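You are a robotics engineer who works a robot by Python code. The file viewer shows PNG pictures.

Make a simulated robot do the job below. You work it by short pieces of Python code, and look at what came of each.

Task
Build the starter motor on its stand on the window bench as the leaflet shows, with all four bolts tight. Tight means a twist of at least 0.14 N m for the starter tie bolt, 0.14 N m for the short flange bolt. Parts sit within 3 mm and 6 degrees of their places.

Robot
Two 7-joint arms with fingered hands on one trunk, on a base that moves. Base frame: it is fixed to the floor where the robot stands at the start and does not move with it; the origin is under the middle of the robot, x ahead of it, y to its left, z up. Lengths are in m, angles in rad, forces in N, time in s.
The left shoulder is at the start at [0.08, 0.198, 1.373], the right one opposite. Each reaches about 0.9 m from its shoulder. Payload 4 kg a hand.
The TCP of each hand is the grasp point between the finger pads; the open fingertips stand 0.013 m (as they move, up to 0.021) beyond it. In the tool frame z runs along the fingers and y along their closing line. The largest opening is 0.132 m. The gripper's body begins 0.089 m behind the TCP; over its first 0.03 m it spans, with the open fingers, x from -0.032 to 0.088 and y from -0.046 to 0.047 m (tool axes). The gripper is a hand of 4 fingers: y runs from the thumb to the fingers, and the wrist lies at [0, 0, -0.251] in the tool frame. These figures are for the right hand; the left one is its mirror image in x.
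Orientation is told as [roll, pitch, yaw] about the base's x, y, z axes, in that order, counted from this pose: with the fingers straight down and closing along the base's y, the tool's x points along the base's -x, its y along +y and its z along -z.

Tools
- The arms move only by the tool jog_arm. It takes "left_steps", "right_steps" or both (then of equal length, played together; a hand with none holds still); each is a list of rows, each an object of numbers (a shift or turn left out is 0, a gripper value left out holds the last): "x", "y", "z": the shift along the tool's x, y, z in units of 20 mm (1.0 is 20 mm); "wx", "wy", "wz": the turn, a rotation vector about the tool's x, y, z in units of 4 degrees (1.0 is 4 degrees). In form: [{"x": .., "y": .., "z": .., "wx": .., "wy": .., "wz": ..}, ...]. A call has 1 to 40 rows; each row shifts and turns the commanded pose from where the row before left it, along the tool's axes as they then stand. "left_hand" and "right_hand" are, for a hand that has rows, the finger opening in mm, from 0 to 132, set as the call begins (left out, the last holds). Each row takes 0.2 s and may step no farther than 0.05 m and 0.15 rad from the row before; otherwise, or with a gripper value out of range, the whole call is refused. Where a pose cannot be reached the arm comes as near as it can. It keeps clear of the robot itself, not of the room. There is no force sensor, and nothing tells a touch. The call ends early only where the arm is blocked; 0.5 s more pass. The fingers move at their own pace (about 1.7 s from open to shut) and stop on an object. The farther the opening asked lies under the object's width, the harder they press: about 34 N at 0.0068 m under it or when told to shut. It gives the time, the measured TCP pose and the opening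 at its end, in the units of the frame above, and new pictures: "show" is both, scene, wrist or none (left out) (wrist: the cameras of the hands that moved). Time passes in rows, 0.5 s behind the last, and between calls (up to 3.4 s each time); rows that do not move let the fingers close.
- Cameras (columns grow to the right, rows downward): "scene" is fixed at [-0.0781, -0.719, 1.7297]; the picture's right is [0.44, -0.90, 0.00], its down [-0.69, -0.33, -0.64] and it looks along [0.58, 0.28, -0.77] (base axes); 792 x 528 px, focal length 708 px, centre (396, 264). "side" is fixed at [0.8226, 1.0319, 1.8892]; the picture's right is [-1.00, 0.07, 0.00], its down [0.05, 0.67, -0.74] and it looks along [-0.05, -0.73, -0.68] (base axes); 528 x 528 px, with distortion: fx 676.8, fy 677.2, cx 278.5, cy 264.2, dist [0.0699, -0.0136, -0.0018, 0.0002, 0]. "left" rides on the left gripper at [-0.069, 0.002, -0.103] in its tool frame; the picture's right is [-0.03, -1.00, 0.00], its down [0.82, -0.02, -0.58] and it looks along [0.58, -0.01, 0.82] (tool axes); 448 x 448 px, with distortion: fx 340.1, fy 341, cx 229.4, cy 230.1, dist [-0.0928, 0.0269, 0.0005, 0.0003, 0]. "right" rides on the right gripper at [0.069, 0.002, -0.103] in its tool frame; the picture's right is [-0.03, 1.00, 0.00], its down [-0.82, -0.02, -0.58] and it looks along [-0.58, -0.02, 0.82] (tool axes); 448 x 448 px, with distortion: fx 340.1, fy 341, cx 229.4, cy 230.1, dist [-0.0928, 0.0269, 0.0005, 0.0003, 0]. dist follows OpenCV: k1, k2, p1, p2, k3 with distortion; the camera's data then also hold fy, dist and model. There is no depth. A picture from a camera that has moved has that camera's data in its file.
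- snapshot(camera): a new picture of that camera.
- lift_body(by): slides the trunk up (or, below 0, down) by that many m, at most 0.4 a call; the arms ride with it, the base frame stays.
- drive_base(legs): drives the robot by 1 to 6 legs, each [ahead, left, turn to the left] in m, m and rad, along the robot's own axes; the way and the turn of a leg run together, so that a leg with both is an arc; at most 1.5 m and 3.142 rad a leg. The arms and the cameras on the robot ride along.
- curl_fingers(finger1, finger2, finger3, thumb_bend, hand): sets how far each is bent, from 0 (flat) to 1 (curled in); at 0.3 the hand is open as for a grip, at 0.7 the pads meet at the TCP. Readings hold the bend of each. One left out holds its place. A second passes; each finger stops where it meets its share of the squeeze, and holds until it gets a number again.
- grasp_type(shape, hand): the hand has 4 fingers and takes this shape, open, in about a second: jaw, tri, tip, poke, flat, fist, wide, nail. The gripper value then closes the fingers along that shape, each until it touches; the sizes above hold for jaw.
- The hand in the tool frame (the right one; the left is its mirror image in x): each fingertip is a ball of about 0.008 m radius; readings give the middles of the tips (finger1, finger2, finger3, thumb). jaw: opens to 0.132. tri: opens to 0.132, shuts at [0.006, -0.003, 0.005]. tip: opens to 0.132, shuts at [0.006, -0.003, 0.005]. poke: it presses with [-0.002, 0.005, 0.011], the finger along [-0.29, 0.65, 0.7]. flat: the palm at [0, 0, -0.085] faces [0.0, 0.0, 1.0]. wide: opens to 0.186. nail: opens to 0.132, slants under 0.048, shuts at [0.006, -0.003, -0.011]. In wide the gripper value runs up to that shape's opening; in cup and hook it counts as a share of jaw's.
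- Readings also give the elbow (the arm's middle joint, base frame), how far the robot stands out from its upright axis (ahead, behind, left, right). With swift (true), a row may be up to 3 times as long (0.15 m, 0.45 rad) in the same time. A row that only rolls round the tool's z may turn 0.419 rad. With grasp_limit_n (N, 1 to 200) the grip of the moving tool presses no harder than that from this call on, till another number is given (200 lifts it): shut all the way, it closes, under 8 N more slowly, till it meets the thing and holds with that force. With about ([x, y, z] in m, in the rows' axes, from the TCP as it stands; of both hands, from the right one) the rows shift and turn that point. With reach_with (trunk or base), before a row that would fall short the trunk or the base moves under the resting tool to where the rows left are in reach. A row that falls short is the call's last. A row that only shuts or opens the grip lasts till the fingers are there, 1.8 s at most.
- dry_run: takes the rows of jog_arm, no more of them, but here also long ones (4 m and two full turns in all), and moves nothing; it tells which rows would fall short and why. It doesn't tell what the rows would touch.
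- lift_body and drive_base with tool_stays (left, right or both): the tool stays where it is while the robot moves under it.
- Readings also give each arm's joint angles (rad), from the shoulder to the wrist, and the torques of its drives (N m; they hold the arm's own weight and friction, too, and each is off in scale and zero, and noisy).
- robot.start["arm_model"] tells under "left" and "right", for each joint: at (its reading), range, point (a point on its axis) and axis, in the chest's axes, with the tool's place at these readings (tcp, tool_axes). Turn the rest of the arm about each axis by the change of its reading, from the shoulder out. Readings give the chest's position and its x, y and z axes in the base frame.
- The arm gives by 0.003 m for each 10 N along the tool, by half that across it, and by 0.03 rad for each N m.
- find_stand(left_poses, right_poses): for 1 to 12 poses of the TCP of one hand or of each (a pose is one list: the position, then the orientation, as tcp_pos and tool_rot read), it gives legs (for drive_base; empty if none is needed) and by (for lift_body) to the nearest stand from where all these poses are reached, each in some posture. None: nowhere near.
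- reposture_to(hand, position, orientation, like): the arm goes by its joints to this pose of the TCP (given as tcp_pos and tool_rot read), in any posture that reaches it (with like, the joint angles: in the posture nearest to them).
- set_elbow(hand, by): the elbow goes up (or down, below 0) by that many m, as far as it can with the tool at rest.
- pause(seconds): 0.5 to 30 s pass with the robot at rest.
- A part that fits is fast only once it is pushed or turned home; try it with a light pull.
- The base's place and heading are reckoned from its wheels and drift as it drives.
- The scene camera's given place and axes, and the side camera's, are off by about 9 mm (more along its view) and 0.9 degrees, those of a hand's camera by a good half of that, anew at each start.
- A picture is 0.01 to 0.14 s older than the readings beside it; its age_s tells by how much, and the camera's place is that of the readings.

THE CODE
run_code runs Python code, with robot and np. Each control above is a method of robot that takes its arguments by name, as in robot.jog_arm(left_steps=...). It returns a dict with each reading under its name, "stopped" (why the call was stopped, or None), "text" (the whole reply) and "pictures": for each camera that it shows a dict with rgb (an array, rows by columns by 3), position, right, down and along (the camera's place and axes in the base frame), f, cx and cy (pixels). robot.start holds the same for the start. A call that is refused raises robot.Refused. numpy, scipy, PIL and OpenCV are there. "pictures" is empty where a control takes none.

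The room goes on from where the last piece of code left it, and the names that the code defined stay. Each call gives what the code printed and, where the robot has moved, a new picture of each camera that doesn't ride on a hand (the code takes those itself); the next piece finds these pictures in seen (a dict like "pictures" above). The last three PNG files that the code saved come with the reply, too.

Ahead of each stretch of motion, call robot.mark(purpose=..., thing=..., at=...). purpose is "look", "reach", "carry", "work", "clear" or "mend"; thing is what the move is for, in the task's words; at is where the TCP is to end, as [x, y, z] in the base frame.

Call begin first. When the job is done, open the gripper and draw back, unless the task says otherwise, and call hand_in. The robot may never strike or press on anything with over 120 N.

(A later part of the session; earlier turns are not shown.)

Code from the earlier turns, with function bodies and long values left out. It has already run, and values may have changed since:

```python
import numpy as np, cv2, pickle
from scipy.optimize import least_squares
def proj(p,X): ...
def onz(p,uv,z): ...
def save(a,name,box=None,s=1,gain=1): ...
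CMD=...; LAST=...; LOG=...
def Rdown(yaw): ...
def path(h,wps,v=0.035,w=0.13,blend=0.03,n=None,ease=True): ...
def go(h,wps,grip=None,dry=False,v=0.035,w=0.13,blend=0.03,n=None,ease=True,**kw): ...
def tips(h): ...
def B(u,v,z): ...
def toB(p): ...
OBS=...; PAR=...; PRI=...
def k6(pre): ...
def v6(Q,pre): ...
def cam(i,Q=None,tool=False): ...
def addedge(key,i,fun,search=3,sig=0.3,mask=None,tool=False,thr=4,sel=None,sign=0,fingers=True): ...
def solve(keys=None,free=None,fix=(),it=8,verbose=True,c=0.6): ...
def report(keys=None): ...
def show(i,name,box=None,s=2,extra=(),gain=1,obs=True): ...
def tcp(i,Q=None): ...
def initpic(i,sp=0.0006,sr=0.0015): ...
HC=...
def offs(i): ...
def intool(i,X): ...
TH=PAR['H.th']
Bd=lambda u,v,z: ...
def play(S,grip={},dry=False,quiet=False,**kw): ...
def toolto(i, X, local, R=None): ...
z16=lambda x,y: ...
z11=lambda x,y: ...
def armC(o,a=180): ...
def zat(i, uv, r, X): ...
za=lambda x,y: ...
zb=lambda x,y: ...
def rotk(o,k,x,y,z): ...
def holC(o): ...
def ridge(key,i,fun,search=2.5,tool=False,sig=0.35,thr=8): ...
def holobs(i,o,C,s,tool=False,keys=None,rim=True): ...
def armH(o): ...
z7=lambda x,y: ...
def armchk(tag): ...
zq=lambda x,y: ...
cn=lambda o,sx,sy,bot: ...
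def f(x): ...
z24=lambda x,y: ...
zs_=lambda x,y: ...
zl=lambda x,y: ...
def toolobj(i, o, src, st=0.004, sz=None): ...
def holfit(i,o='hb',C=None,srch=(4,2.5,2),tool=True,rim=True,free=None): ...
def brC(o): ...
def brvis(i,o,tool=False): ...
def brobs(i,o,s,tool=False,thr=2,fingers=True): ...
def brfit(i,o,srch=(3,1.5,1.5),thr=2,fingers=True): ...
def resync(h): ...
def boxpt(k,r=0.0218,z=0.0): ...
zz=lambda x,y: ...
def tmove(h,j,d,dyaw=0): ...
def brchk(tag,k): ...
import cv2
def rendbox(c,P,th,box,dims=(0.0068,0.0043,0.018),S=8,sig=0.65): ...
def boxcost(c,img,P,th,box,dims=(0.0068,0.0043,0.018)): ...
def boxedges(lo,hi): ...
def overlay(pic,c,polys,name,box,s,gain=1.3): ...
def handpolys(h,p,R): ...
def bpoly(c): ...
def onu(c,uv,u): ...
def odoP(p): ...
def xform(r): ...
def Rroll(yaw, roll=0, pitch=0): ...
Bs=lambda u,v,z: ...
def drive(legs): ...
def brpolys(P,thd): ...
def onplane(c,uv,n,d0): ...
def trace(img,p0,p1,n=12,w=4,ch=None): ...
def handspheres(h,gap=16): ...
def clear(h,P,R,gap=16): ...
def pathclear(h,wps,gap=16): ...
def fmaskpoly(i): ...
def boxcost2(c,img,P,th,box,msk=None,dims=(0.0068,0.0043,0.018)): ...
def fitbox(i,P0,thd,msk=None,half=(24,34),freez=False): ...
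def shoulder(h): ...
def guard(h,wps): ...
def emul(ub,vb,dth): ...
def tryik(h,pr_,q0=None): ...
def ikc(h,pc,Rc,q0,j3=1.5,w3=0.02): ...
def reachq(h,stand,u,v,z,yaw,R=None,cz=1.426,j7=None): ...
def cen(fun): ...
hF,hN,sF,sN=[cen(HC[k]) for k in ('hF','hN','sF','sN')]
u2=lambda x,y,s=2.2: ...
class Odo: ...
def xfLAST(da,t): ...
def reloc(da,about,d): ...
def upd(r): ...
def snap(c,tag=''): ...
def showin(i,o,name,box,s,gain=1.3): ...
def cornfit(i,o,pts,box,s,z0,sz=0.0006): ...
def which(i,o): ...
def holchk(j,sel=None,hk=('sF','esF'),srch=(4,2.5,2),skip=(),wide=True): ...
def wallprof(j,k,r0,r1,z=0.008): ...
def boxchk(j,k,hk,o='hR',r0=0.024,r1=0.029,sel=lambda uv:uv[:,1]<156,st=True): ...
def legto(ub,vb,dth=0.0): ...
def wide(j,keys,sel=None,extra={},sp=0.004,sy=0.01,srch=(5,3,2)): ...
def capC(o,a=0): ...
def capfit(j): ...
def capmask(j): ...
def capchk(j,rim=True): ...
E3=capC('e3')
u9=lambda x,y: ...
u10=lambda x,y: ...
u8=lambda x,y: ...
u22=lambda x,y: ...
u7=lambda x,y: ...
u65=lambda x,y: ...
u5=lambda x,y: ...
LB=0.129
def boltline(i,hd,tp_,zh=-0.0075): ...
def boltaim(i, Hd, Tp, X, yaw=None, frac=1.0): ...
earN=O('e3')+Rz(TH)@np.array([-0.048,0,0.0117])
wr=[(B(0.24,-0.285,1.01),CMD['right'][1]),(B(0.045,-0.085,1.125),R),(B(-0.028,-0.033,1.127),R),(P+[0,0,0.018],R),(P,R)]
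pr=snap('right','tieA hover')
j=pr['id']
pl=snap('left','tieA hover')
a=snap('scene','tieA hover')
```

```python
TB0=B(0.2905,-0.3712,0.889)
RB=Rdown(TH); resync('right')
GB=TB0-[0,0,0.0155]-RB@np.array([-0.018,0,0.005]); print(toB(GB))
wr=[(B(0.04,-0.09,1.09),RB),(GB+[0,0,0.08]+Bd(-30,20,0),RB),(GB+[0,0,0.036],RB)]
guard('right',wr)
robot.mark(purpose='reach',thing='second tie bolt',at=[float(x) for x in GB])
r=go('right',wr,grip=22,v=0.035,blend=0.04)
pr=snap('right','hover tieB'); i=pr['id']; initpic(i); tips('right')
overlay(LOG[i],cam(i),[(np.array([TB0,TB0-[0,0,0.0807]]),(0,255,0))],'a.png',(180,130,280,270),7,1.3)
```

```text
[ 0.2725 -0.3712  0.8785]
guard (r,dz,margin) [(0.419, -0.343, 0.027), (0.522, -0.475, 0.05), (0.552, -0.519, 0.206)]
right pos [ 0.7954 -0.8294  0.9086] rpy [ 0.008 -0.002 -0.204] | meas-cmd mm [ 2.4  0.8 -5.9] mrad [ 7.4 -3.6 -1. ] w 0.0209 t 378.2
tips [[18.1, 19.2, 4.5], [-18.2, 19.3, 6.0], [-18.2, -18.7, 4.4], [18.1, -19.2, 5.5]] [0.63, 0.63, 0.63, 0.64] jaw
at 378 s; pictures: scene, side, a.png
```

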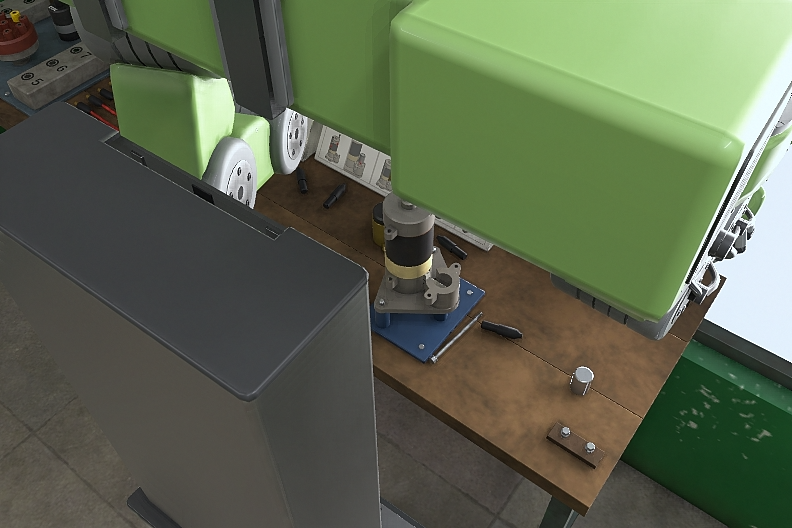

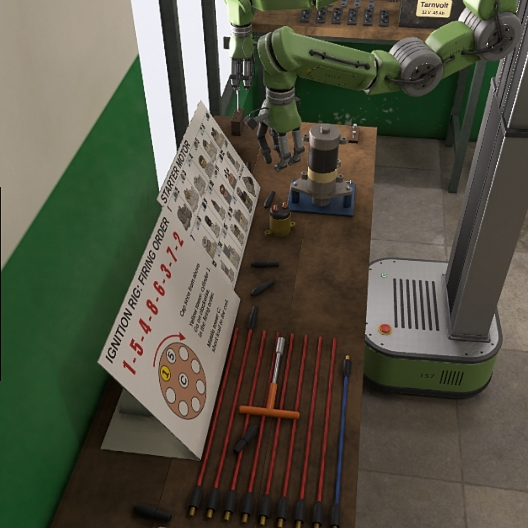

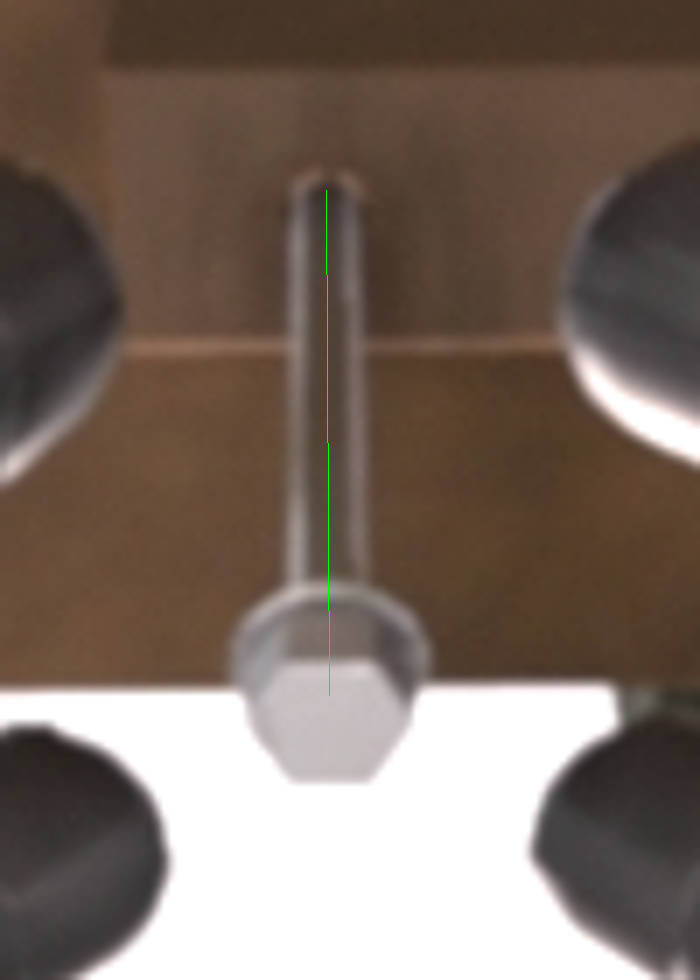

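```python
c=cam(i); u7b=lambda x,y:np.array([x,y])/7-0.43+[180,130]
hole=onz(c,u7b(328,210),0.8083); hd=onz(c,u7b(330,722),0.889); Rx=RB[:,0]
print(toB(hole),toB(hd),'upright',toB(onplane(c,u7b(330,722),Rx,hole@Rx)))
XB=(hole+hd)/2; XB[2]=0.8735
P=toolto(i,XB,(-0.018,0.0002,0.005)); R=CMD['right'][1]; print((P-CMD['right'][0])*1000)
r=go('right',[(P+[0,0,0.021],R),(P,R)],v=0.008,blend=0.003)
pr=snap('right','at tieB'); i=pr['id']; initpic(i); tips('right')
overlay(LOG[i],cam(i),[(np.array([hd,hole]),(0,255,0))],'a.png',(180,150,280,300),6.5,1.3)
```

```text
[ 0.2925 -0.371   0.8083] [ 0.2927 -0.3712  0.889 ] upright [ 0.2925 -0.3712  0.8893]
[ -0.1877  -1.2691 -29.0703]
right pos [ 0.7958 -0.8298  0.8798] rpy [ 0.006  0.    -0.204] | meas-cmd mm [ 3.   1.7 -5.6] mrad [ 5.9 -1.2 -1. ] w 0.0209 t 379.5
tips [[18.1, 19.2, 4.5], [-18.2, 19.3, 6.0], [-18.2, -18.7, 4.4], [18.1, -19.2, 5.5]] [0.63, 0.63, 0.63, 0.64] jaw
at 380 s; pictures: scene, side, a.png
```

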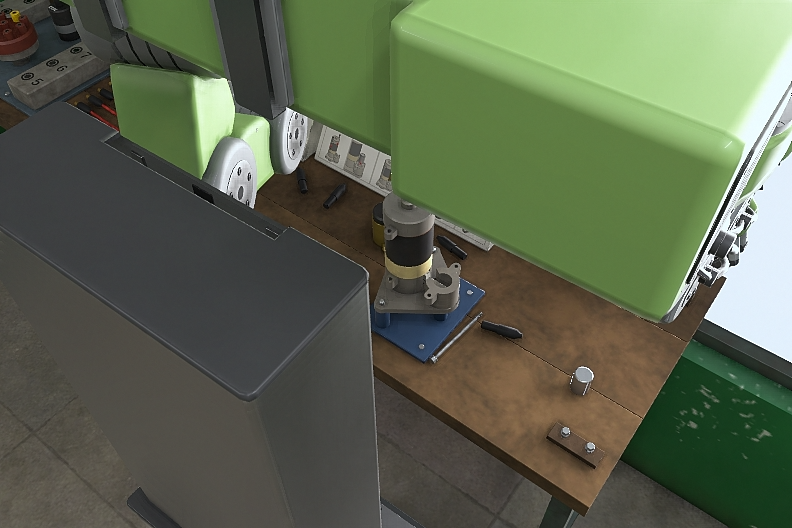

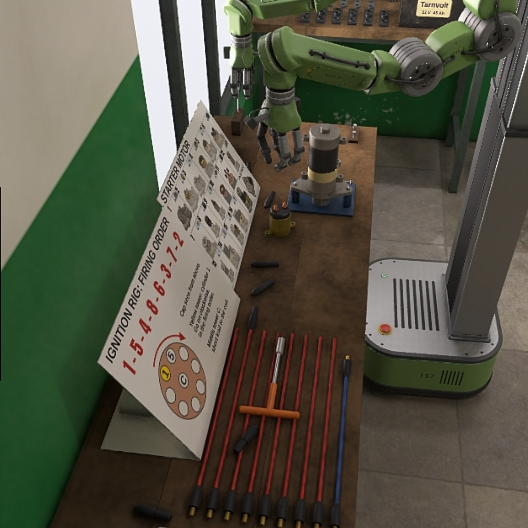

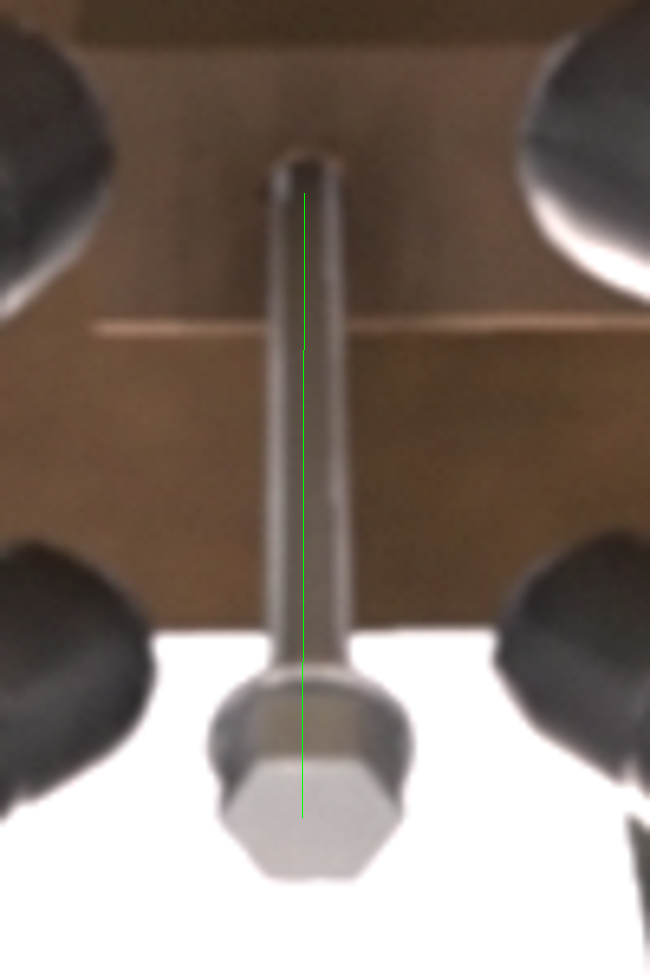

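```python
print(intool(i,onz(cam(i),u65(311,820),0.889))*1000)
P,R=tmove('right',i,(0,-0.7,0))
r=go('right',[(P,R)],grip=6,n=5,grasp_limit_n=5); tips('right')
pr=snap('right','fork tieB'); i=pr['id']; initpic(i); overlay(LOG[i],cam(i),[],'a.png',(180,150,280,300),5.5,1.3)
robot.mark(purpose='carry',thing='second tie bolt to the near ear of the end cap',at=[float(x) for x in B(-0.066,0,0.99)])
r=go('right',[(P+[0,0,0.018],R)],v=0.005); tips('right')
pr=snap('right','hang tieB'); i=pr['id']; initpic(i); overlay(LOG[i],cam(i),[],'b.png',(180,150,280,300),5.5,1.3)
```

```text
[-18.219   -0.8703  -9.6944]
right pos [ 0.7955 -0.8313  0.8799] rpy [ 0.006 -0.002 -0.202] | meas-cmd mm [ 2.9  0.9 -5.5] mrad [ 5.5 -3.2  1. ] w 0.0052 t 381.2
tips [[17.7, 10.9, 4.8], [-17.4, 10.2, 5.0], [-18.4, -11.4, 5.3], [17.4, -11.5, 5.7]] [0.68, 0.68, 0.68, 0.69] jaw
right pos [ 0.7947 -0.8301  0.8984] rpy [ 0.008 -0.004 -0.202] | meas-cmd mm [ 2.1  2.1 -5. ] mrad [ 7.  -5.5  1.1] w 0.0052 t 382.5
tips [[17.7, 10.9, 4.8], [-17.4, 10.2, 5.0], [-18.4, -11.4, 5.3], [17.4, -11.5, 5.7]] [0.68, 0.68, 0.68, 0.69] jaw
at 383 s; pictures: scene, side, a.png, b.png
```

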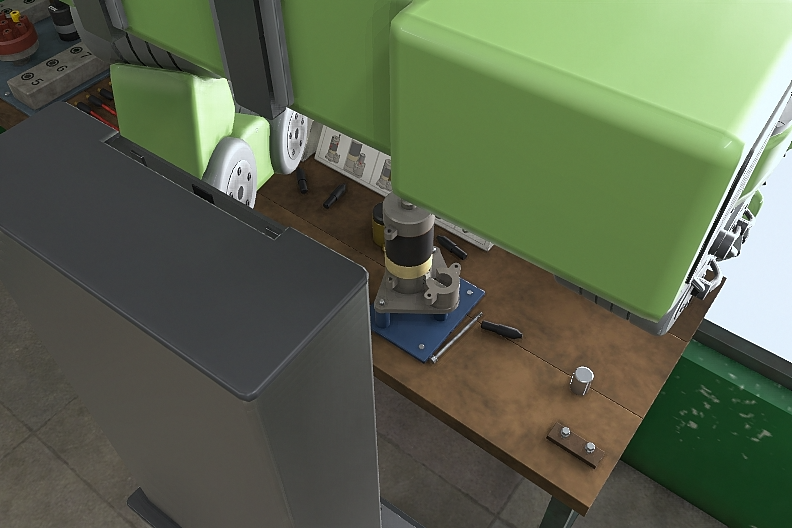

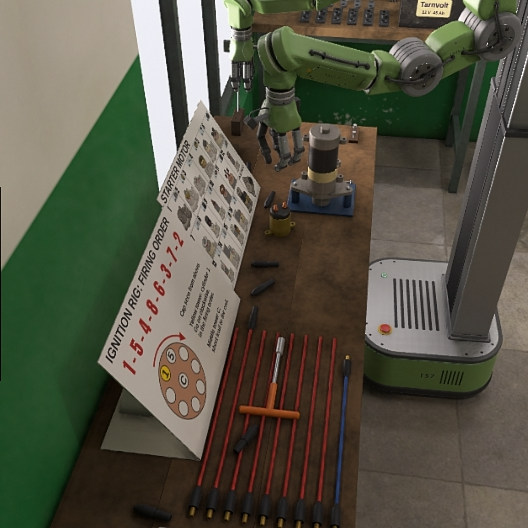

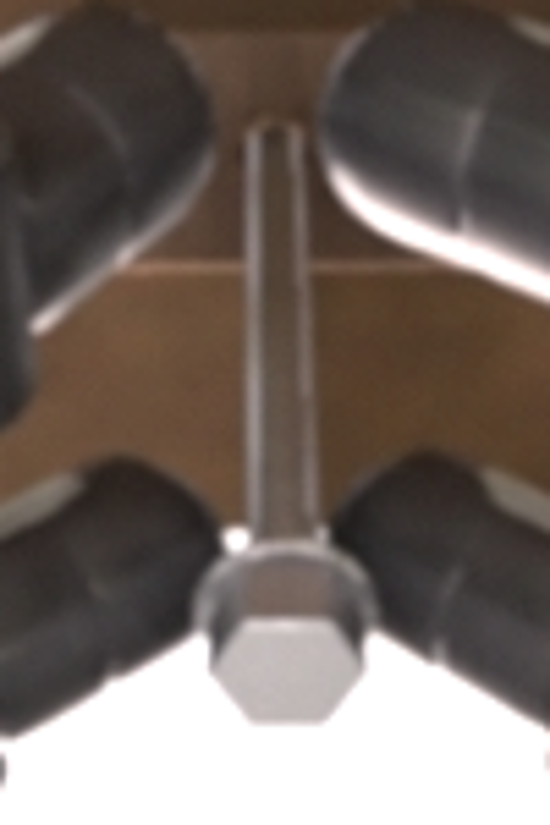

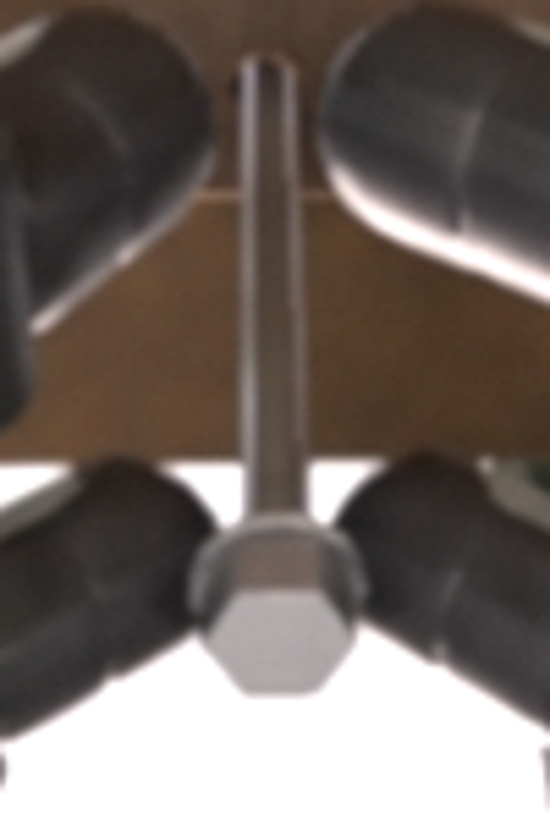

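```python
u55=lambda x,y:np.array([x,y])/5.5-0.41+[180,150]
ct=cam(i,tool=True)
print(onz(ct,u55(287,670),-0.0096)*1000); 
for z in (-7,-6,-5): print(onz(ct,u55(281,641),z/1000)*1000)
i0=i; P,R=CMD['right']
r=go('right',[(P+[0,0,0.05],R)],v=0.009); tips('right')
pr=snap('right','out tieB'); i=pr['id']; initpic(i); overlay(LOG[i],cam(i),[],'a.png',(180,115,280,300),5.5,1.3)
def headshift(i0,i1,box=(212,240,250,280)):
    A_=LOG[i0]['rgb'].astype(np.float32).mean(2); B_=LOG[i1]['rgb'].astype(np.float32).mean(2); out=[]
    for im in (A_,B_):
        sub=im[box[1]:box[3],box[0]:box[2]]; out.append(sub)
    return cv2.phaseCorrelate(out[0],out[1])
print(headshift(i0,i))
```

```text
[-16.0933   0.8174  -9.6   ]
[-15.7081   0.4162  -7.    ]
[-16.585   0.414  -6.   ]
[-17.4619   0.4117  -5.    ]
right pos [ 0.7941 -0.8318  0.9498] rpy [ 0.006 -0.004 -0.204] | meas-cmd mm [ 1.5  0.5 -3.6] mrad [ 5.1 -5.1 -1. ] w 0.0052 t 384.4
tips [[17.7, 10.9, 4.8], [-17.2, 12.0, 6.8], [-18.0, -12.3, 5.2], [17.4, -11.5, 5.7]] [0.68, 0.68, 0.68, 0.69] jaw
((0.07240411563622473, -0.13849790865338107), 1.0159329369664192)
at 385 s; pictures: scene, side, a.png
```

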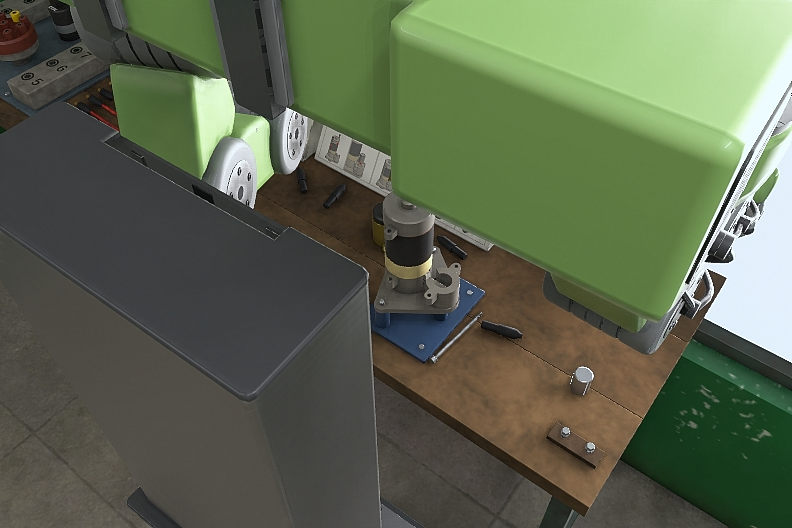

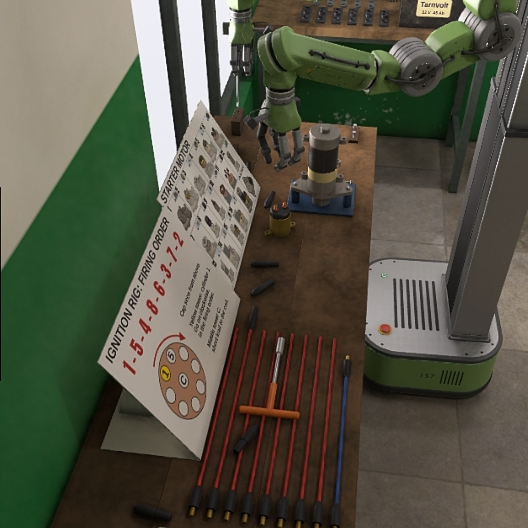

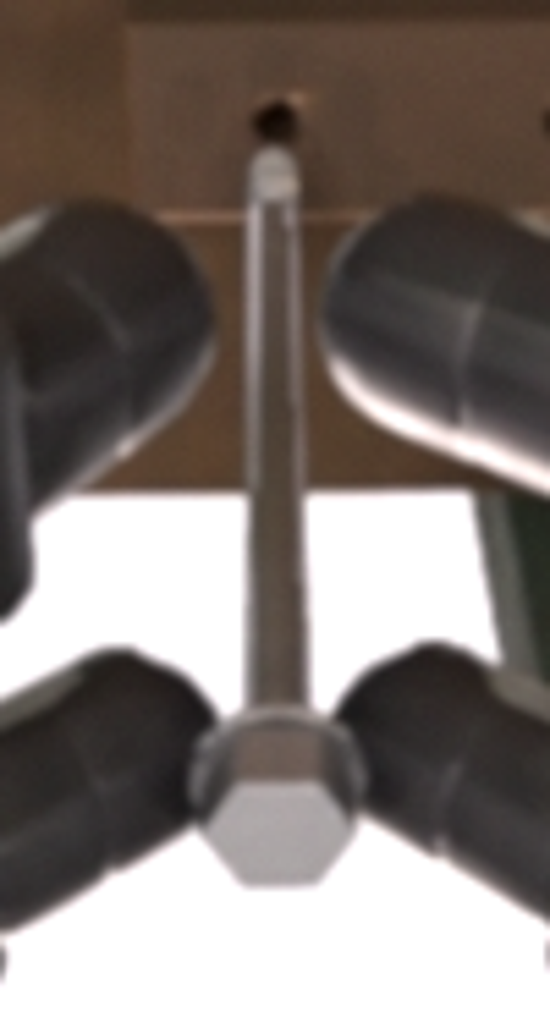

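```python
u55b=lambda x,y:np.array([x,y])/5.5-0.41+[180,115]
BHd,BTp=boltline(i,u55b(280,833),u55b(273,145),zh=-0.006); print(BHd*1000,BTp*1000); tp,tR=tcp(i); print('bolt axis in world',tR@(BHd-BTp)/LB)
iH=i
def hangaim(i,Hd,X,R=None):
    # command that puts the hanging bolt's tip at X (it hangs plumb under its head)
    return toolto(i,np.array(X)+[0,0,LB],Hd,R)
R=CMD['right'][1]; P=hangaim(i,BHd,earN+[0,0,0.008])-[0,0,0.004]; print(toB(P))
wr=[(B(0.24,-0.32,1.01),R),(B(0.045,-0.085,1.124),R),(B(-0.028,-0.033,1.126),R),(P+[0,0,0.020],R),(P,R)]
guard('right',wr); S_=path('right',wr,v=0.022,blend=0.025); print(len(S_))
Ps=np.array([CMD['right'][0]]+[s[0] for s in S_]); acc=np.linalg.norm(np.diff(Ps,2,axis=0)[:,:2],axis=1)/0.04; print('max horiz acc',acc.max(),np.round(acc,2))
for s in S_[-12:]: q=toB(s[0]+R@BHd); print(np.round([q[0],q[1],q[2]-LB],3),end=' ')
```

```text
[-16.5372   0.3432  -6.    ] [-15.9086   0.022  123.    ]
bolt axis in world [ 0.0013 -0.0045  1.    ]
[-0.0663 -0.0012  1.1054]
guard (r,dz,margin) [(0.519, -0.423, 0.176), (0.426, -0.309, 0.023), (0.414, -0.307, 0.009), (0.419, -0.307, 0.009), (0.419, -0.327, 0.016)]
34
max horiz acc 0.16894900605184918 [0.05 0.05 0.05 0.05 0.05 0.05 0.08 0.1  0.03 0.   0.   0.   0.   0.   0.   0.   0.   0.   0.   0.   0.01 0.05 0.06 0.02 0.   0.06 0.06 0.06 0.08 0.17 0.1  0.01 0.  ]
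[ 0.056 -0.082  1.   ] [ 0.039 -0.068  1.002] [ 0.021 -0.056  1.002] [ 0.003 -0.043  1.003] [-0.012 -0.031  1.003] [-0.026 -0.021  1.003] [-0.037 -0.011  1.003] [-0.046 -0.004  1.002] [-0.049 -0.001  0.996] [-0.05  -0.001  0.99 ] [-0.05  -0.001  0.985] [-0.05  -0.001  0.982]
at 385 s; pictures: none, as the robot has not moved
```

```python
r=go('right',wr,v=0.022,blend=0.025); tips('right')
pr=snap('right','tieB hover'); j=pr['id']; initpic(j); print(headshift(iH,j))
def earchk(j,side):
    initpic(j)
    for n,s_ in zip(k6('p%d'%j),[0.002,0.002,0.0015,0.003,0.003,0.005]): PRI[n]=(0.0,s_)
    keys=('sN','esN','hN','eN','r3','r4') if side=='N' else ('sF','esF','hF','eF','r3','r4')
    for s in (4,2.5,2):
        for k in keys: addedge(k,j,HC[k],search=s,thr=2,sel=lambda uv:uv[:,1]<152)
        ks=[q for q in OBS if q[1]==j and not OBS[q]['tool']]; solve(ks,free=['p%d'%j],verbose=False)
    report(ks); print('corr',v6(PAR,'p%d'%j)*1000,'off',offs(j)[0]*1000,offs(j)[1]*1000)
earchk(j,'N')
show(j,'a.png',box=(130,80,310,290),s=4.5,extra=[E3['hM'],E3['eM']],gain=1.3)
save(LOG[j]['rgb'],'b.png',box=(205,115,255,170),s=14,gain=1.5)
```

```text
right pos [ 0.5348 -0.4006  1.1041] rpy [ 0.006 -0.002 -0.204] | meas-cmd mm [-0.9 -1.  -1.3] mrad [ 5.5 -3.2 -1. ] w 0.0051 t 392.5
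tips [[17.7, 10.9, 4.8], [-17.2, 12.0, 6.8], [-18.0, -12.3, 5.2], [17.4, -11.5, 5.7]] [0.68, 0.68, 0.68, 0.69] jaw
((0.3411321269161647, -0.8659968871799286), 0.5124340721964836)
sN@230:0.69/14 esN@230:0.21/11 hN@230:0.50/14 eN@230:0.17/12 r3@230:0.62/13 r4@230:0.24/21
corr [-2.018   1.4757  0.8986  0.6624  0.4641  0.2613] off [-2.8668 -0.4757 -0.6034] [ 6.8037 -3.1446  0.6285]
at 393 s; pictures: scene, side, a.png, b.png
```

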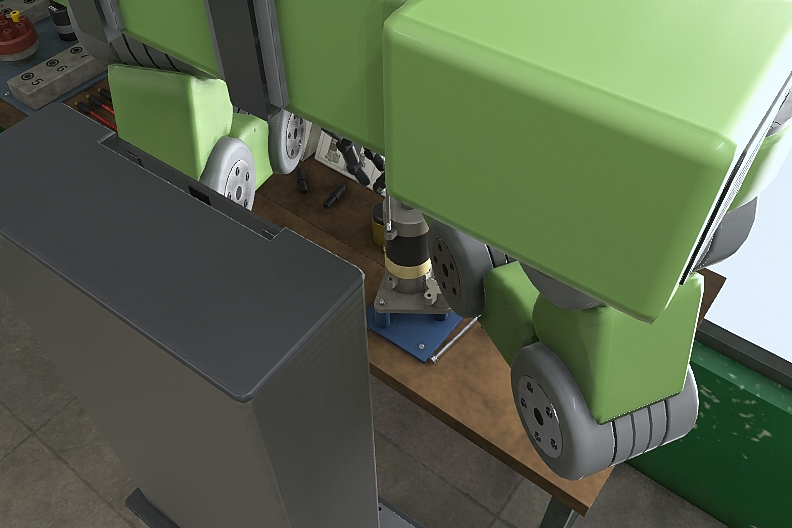

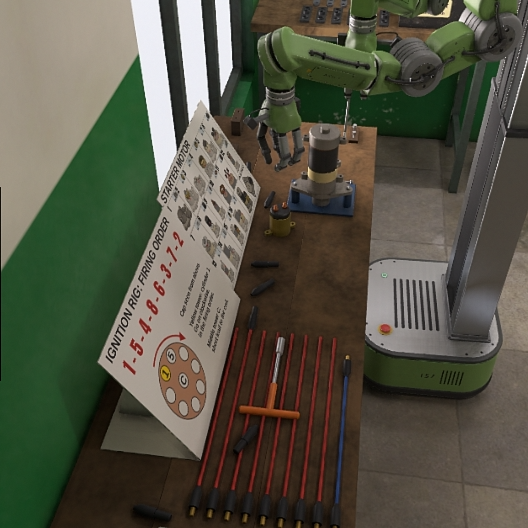

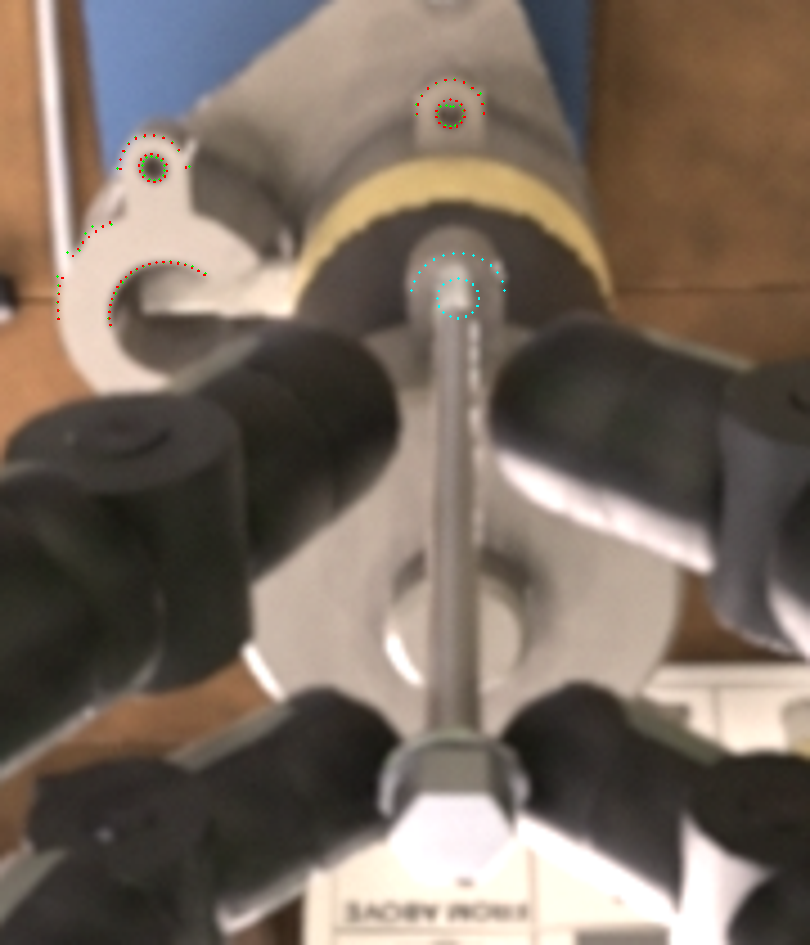

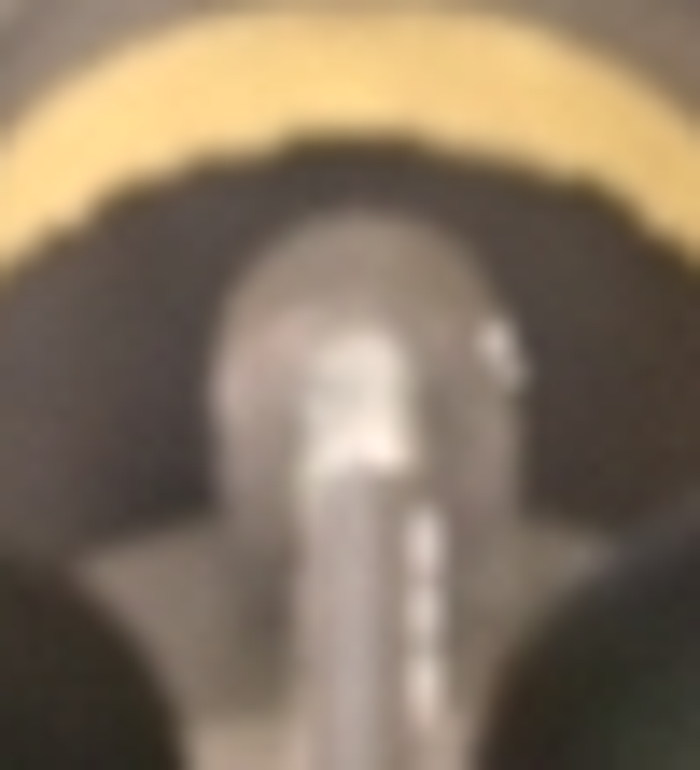

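```python
jj=[p['id'] for p in LOG if p['tag']=='tieA hover' and p['cam']=='right'][0]; earchk(jj,'N')
hN_u=onz(cam(jj),np.array([441,420])/4-0.375+[120,40],earN[2]); print('near cap hole',toB(hN_u)*1000, 'model',toB(earN)*1000)
BHd,BTp=boltline(j,np.array([452,850])/4.5-0.39+[130,80],np.array([360,325])/14-0.46+[205,115],zh=-0.006); tp,tR=tcp(j)
print(BHd*1000,BTp*1000,'head',toB(tp+tR@BHd)*1000,'tip',toB(tp+tR@BTp)*1000)
a=snap('scene','tieB hover'); pl=snap('left','tieB hover'); initpic(pl['id'])
ln=[(np.array([tp+tR@BTp,tp+tR@BHd]),(0,255,0))]
overlay(a,cam(a['id']),ln,'a.png',(370,190,420,250),12,1.5); overlay(pl,cam(pl['id']),ln,'b.png',(240,370,310,448),9,1.3)
```

```text
sN@222:0.72/14 esN@222:0.26/12 hN@222:0.61/14 eN@222:0.08/12 r3@222:0.93/12 r4@222:0.31/20
corr [-2.5809  1.1246  0.6432 -0.022   0.4955  2.6363] off [-4.5377  3.0467  6.6523] [ 7.5004 -2.9865 -1.5726]
near cap hole [-49.0882   0.0707 974.3346] model [-48.2287  -0.386  974.3346]
[-17.8105   0.1579  -6.    ] [-13.5887   0.7626 123.    ] head [ -51.2275   -2.1197 1110.7781] tip [-55.2296  -0.5761 981.7789]
at 393 s; pictures: a.png, b.png
```

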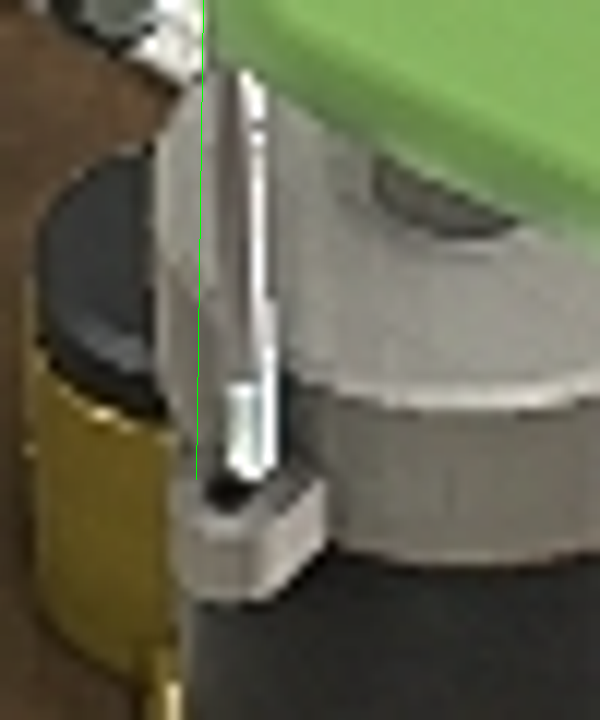

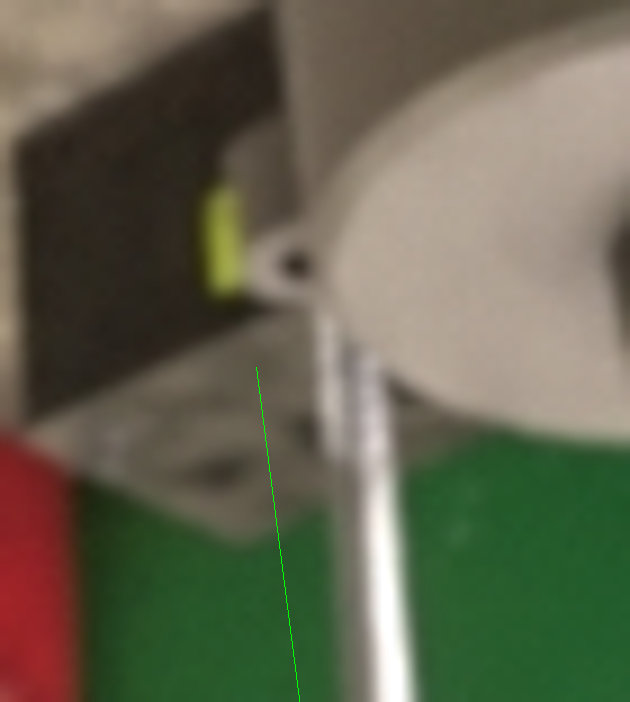

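```python
ims=[]
for k in range(4):
    pr=snap('right','tieB still'); ims.append(pr['rgb'][115:175,205:255]); print(pr['id'],pr.get('age_s'))
save(np.hstack(ims),'a.png',s=6,gain=1.5); j=pr['id']; print(headshift(iH,j))
```

```text
233 0.04
234 0.04
235 0.04
236 0.04
((0.16792243126189632, -0.6842865485746508), 0.48935734570026396)
at 393 s; pictures: a.png
```

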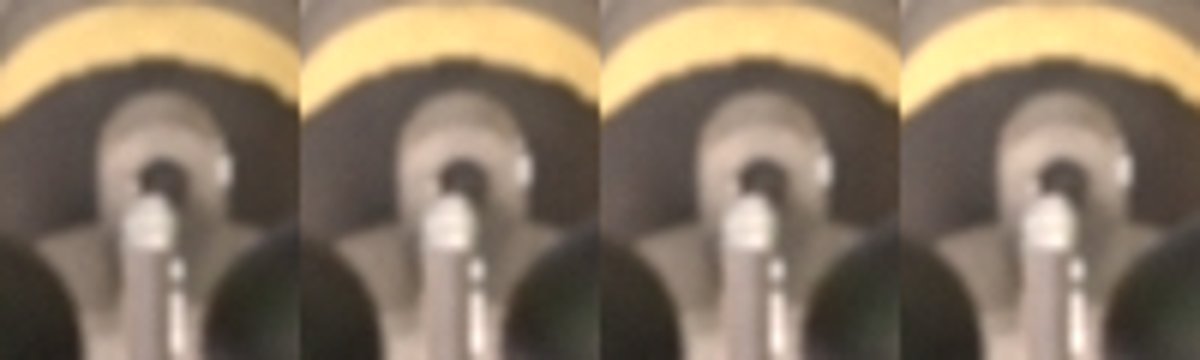

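```python
ims=[]; ts=[]
for k in range(6):
    r=upd(robot.pause(seconds=0.5)); pr=snap('right','tieB swing'); ims.append(pr['rgb'][120:170,212:248]); ts.append(LAST['t'])
print(ts); save(np.hstack(ims),'a.png',s=6,gain=1.5); j=pr['id']; print(headshift(iH,j))
```

```text
[393.2, 393.7, 394.2, 394.8, 395.3, 395.8]
((0.18944482865556367, -0.8628418958463122), 0.5072824186086655)
at 396 s; pictures: scene, side, a.png
```

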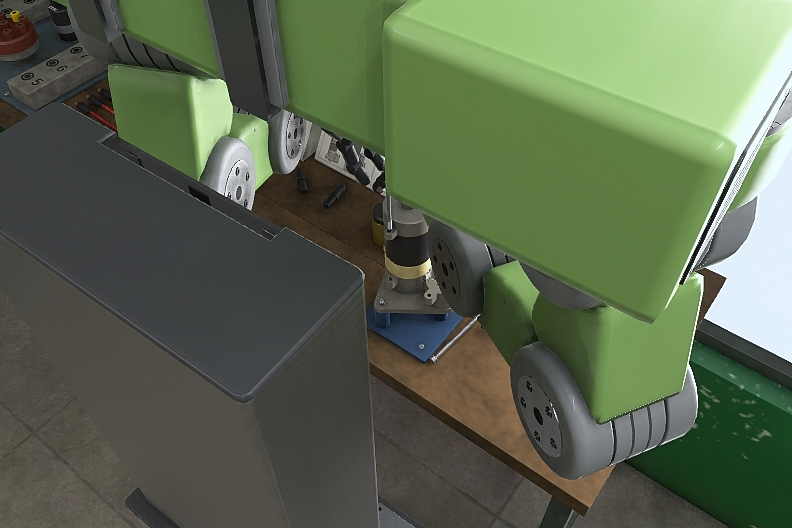

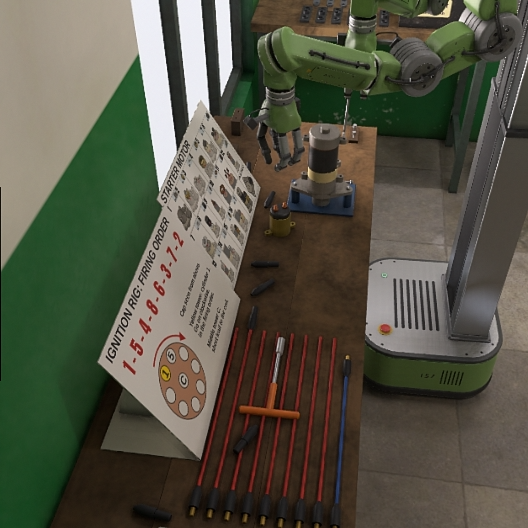

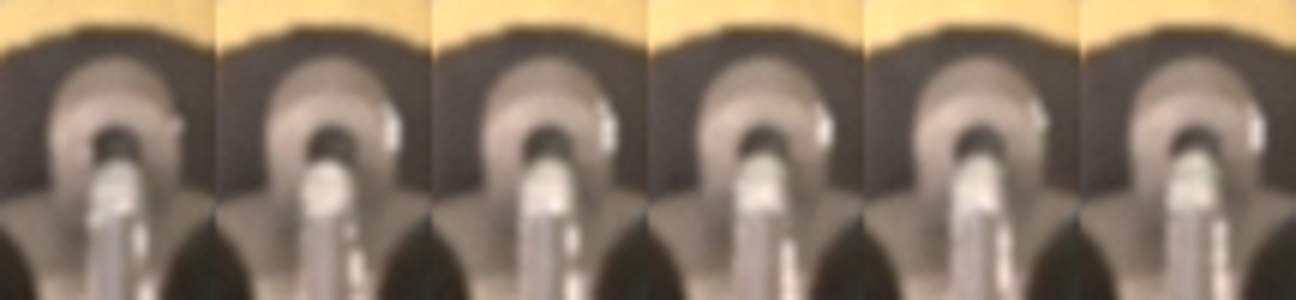

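```python
ims=[]; ts=[]
for dt in (0.75,0.65):
    r=upd(robot.pause(seconds=dt)); pr=snap('right','tieB swing'); ims.append(pr['rgb'][120:170,212:248]); ts.append(LAST['t'])
print(ts); save(np.hstack(ims),'a.png',s=10,gain=1.5); j=pr['id']; print(headshift(iH,j))
```

```text
[396.6, 397.3]
((0.24046363249828318, -0.7942480267592806), 0.522164857685566)
at 397 s; pictures: scene, side, a.png
```

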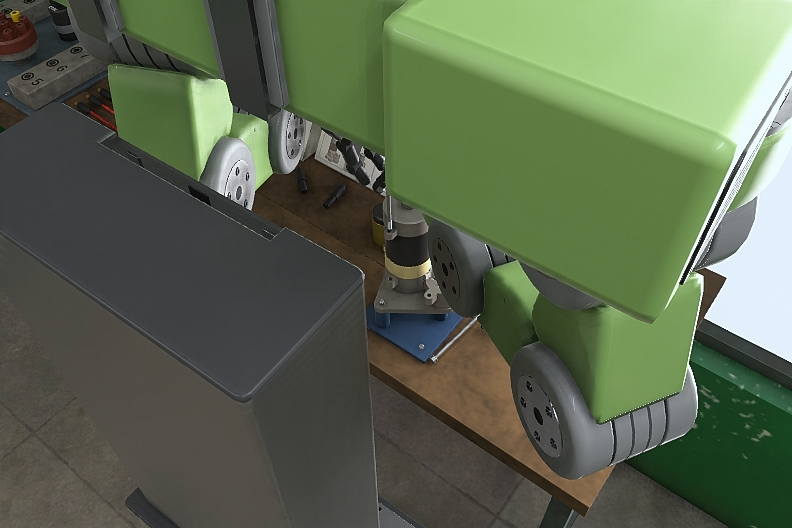

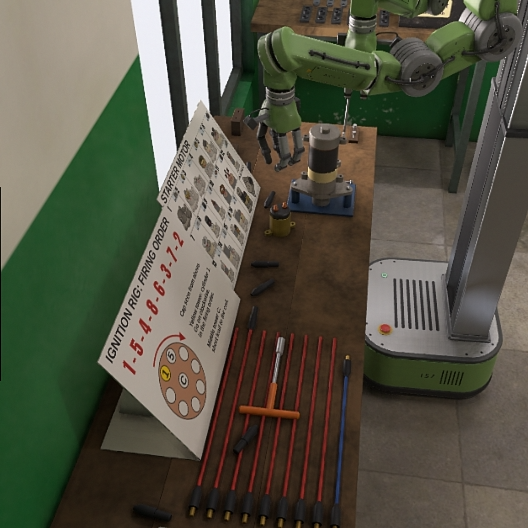

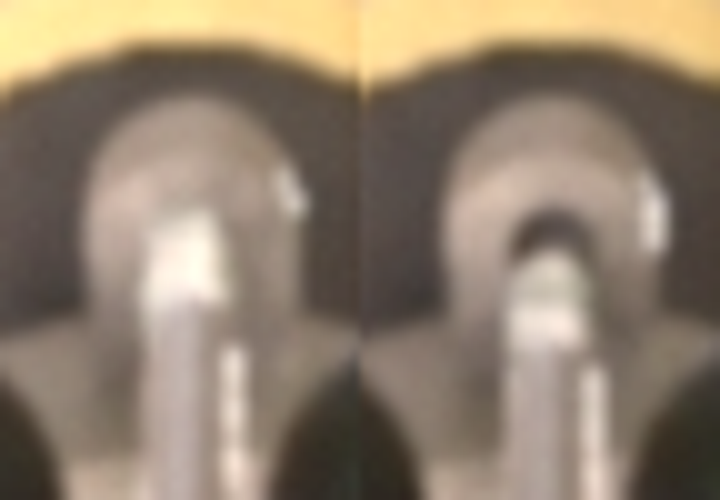

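```python
earchk(j,'N'); c=cam(j)
hl=onz(c,(212+(552-360)/10-0.45,120+253/10-0.45),earN[2]); print('hole',toB(hl)*1000)
BHd,BTp=boltline(j,np.array([229.8,265.6]),np.array([230.3,142.3]),zh=-0.006); tp,tR=tcp(j)
hw=tp+tR@BHd; tw=tp+tR@BTp; print(BHd*1000,BTp*1000,'head',toB(hw)*1000,'tip',toB(tw)*1000,'lower hole',toB(hN)*1000)
showb=overlay(LOG[j],cam(j,tool=True),[(np.array([BHd,BTp]),(0,255,0))],'a.png',(200,125,260,290),6,1.0)
```

```text
sN@244:0.75/14 esN@244:0.16/12 hN@244:1.05/14 eN@244:0.13/12 r3@244:0.49/14 r4@244:0.22/21
corr [-2.0861  1.2286  0.7554  0.5667  0.5435  0.8827] off [-2.4904 -0.6688 -0.8491] [ 6.5795 -2.9641  1.3259]
hole [-48.65    -0.3339 974.3346]
[-16.3046   0.0721  -6.    ] [-16.9032   0.7662 123.    ] head [ -52.325    -2.3068 1110.5271] tip [-51.5245  -0.7033 981.5363] lower hole [-47.9854  -0.     862.2641]
at 397 s; pictures: a.png
```

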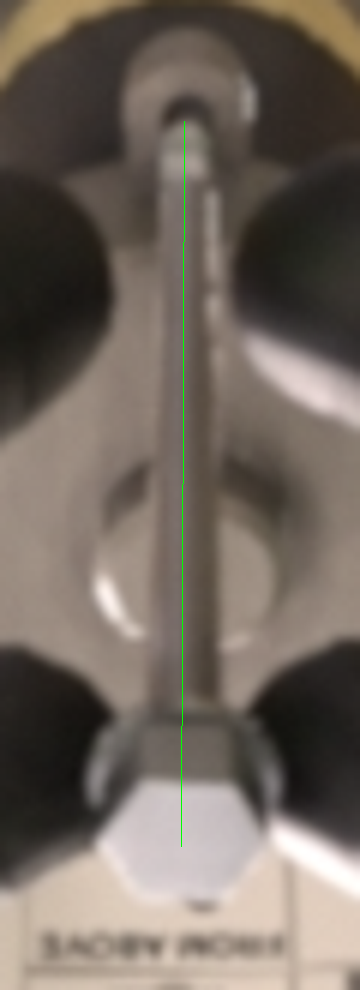

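```python
a=snap('scene','tieB hover2'); pl=snap('left','tieB hover2'); pr=snap('right','tieB hover2'); initpic(pl['id']); print(a['age_s'],pl['age_s'],pr['age_s'])
ln=[(np.array([hl,hl+[0,0,0.05]]),(0,255,0))]
overlay(a,cam(a['id']),ln,'a.png',(370,190,420,250),12,1.5); overlay(pl,cam(pl['id']),ln,'b.png',(240,370,310,448),9,1.3); save(pr['rgb'],'c.png',box=(212,120,248,170),s=10,gain=1.5)
```

```text
0.052 0.032 0.046
at 397 s; pictures: a.png, b.png, c.png
```

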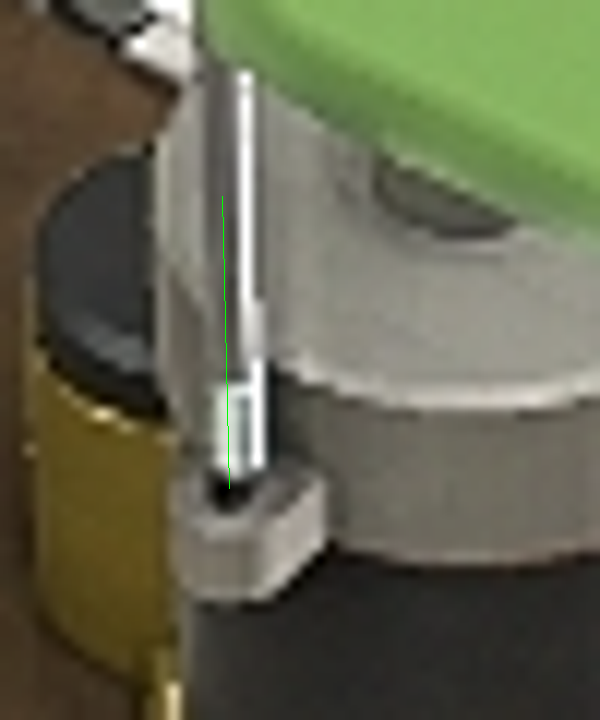

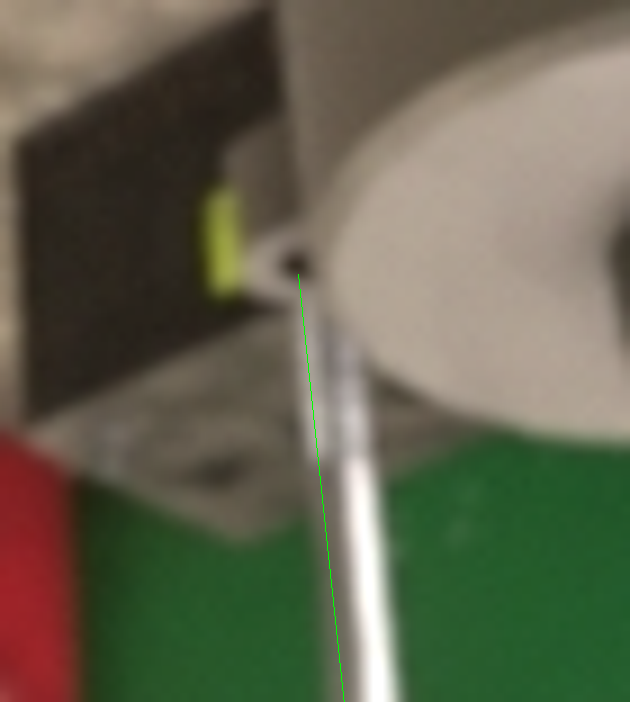

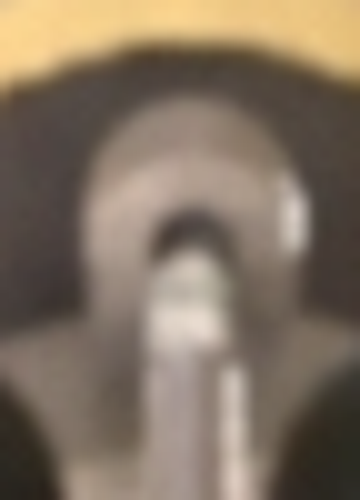

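```python
initpic(pr['id']); earchk(pr['id'],'N')
V_=[(cam(a['id']),np.array([238,382])/12,np.array([231,493])/12),(cam(pl['id']),np.array([337,458])/9,np.array([295,262])/9),(cam(pr['id']),np.array([188,347])/10,np.array([192,253])/10)]
def f_(x):
    out=[]
    for c_,pt,ho in V_:
        X_=hl+Bd(*x); d=(np.array(c_['position'])-X_)*[1,1,0]; X_=X_+0.0025*d/np.linalg.norm(d)
        out+=list(np.array(proj(c_,X_)).ravel()-np.array(proj(c_,hl)).ravel()-(pt-ho))
    return out
r_=least_squares(f_,[0,0,20.]); print('thread top rel hole',r_.x,np.round(r_.fun,2))
x0=r_.x
V2_=[(cam(a['id']),np.array([238,478])/12,np.array([231,493])/12),(cam(pr['id']),np.array([189,245])/10,np.array([192,253])/10)]
def f2(x):
    out=[]
    for c_,pt,ho in V2_:
        X_=hl+Bd(x0[0],x0[1],x[0]); d=(np.array(c_['position'])-X_)*[1,1,0]; X_=X_+0.0019*d/np.linalg.norm(d)
        out+=list(np.array(proj(c_,X_)).ravel()-np.array(proj(c_,hl)).ravel()-(pt-ho))
    return out
r2=least_squares(f2,[5.]); print('tip z',r2.x,np.round(r2.fun,2))
```

```text
sN@247:0.72/14 esN@247:0.14/12 hN@247:1.03/14 eN@247:0.19/12 r3@247:0.50/14 r4@247:0.22/21
corr [-2.0831  1.266   0.7315  0.4706  0.4694  0.7299] off [-2.4875 -0.6314 -0.873 ] [ 6.4831 -3.0387  1.1735]
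thread top rel hole [ 1.1643 -0.7015 21.3636] [ 0.1   0.08 -0.75 -0.11 -0.34  0.45]
tip z [2.0896] [ 0.28  0.97 -0.69  0.91]
at 397 s; pictures: none, as the robot has not moved
```

```python
P,R=CMD['right']; d=Bd(0.3,0.7,0)
S_=[(P+d*(1-np.cos(np.pi*k/12))/2,R) for k in range(1,13)]+[(P+d+[0,0,-z/1000],R) for z in (0.6,1.5,2.6,3.8,5.2,7.0,9.0,11.0,12.5,13.0)]
r=play({'right':S_}); tips('right')
pr=snap('right','tieB in ear'); j=pr['id']; print(headshift(iH,j)); save(pr['rgb'],'a.png',box=(195,115,265,290),s=5.5,gain=1.3)
a=snap('scene','tieB in ear'); save(a['rgb'],'b.png',box=(370,190,420,260),s=11,gain=1.5)
```

```text
right pos [ 0.5349 -0.4004  1.0908] rpy [ 0.006 -0.002 -0.202] | meas-cmd mm [-1.2 -1.4 -1.6] mrad [ 5.5 -3.2  1. ] w 0.0051 t 402.1
tips [[17.7, 10.9, 4.8], [-17.2, 12.0, 6.8], [-18.0, -12.3, 5.2], [17.4, -11.5, 5.7]] [0.68, 0.68, 0.68, 0.69] jaw
((0.3492701528153823, -1.2486731138174108), 0.2731770992279053)
at 402 s; pictures: scene, side, a.png, b.png
```

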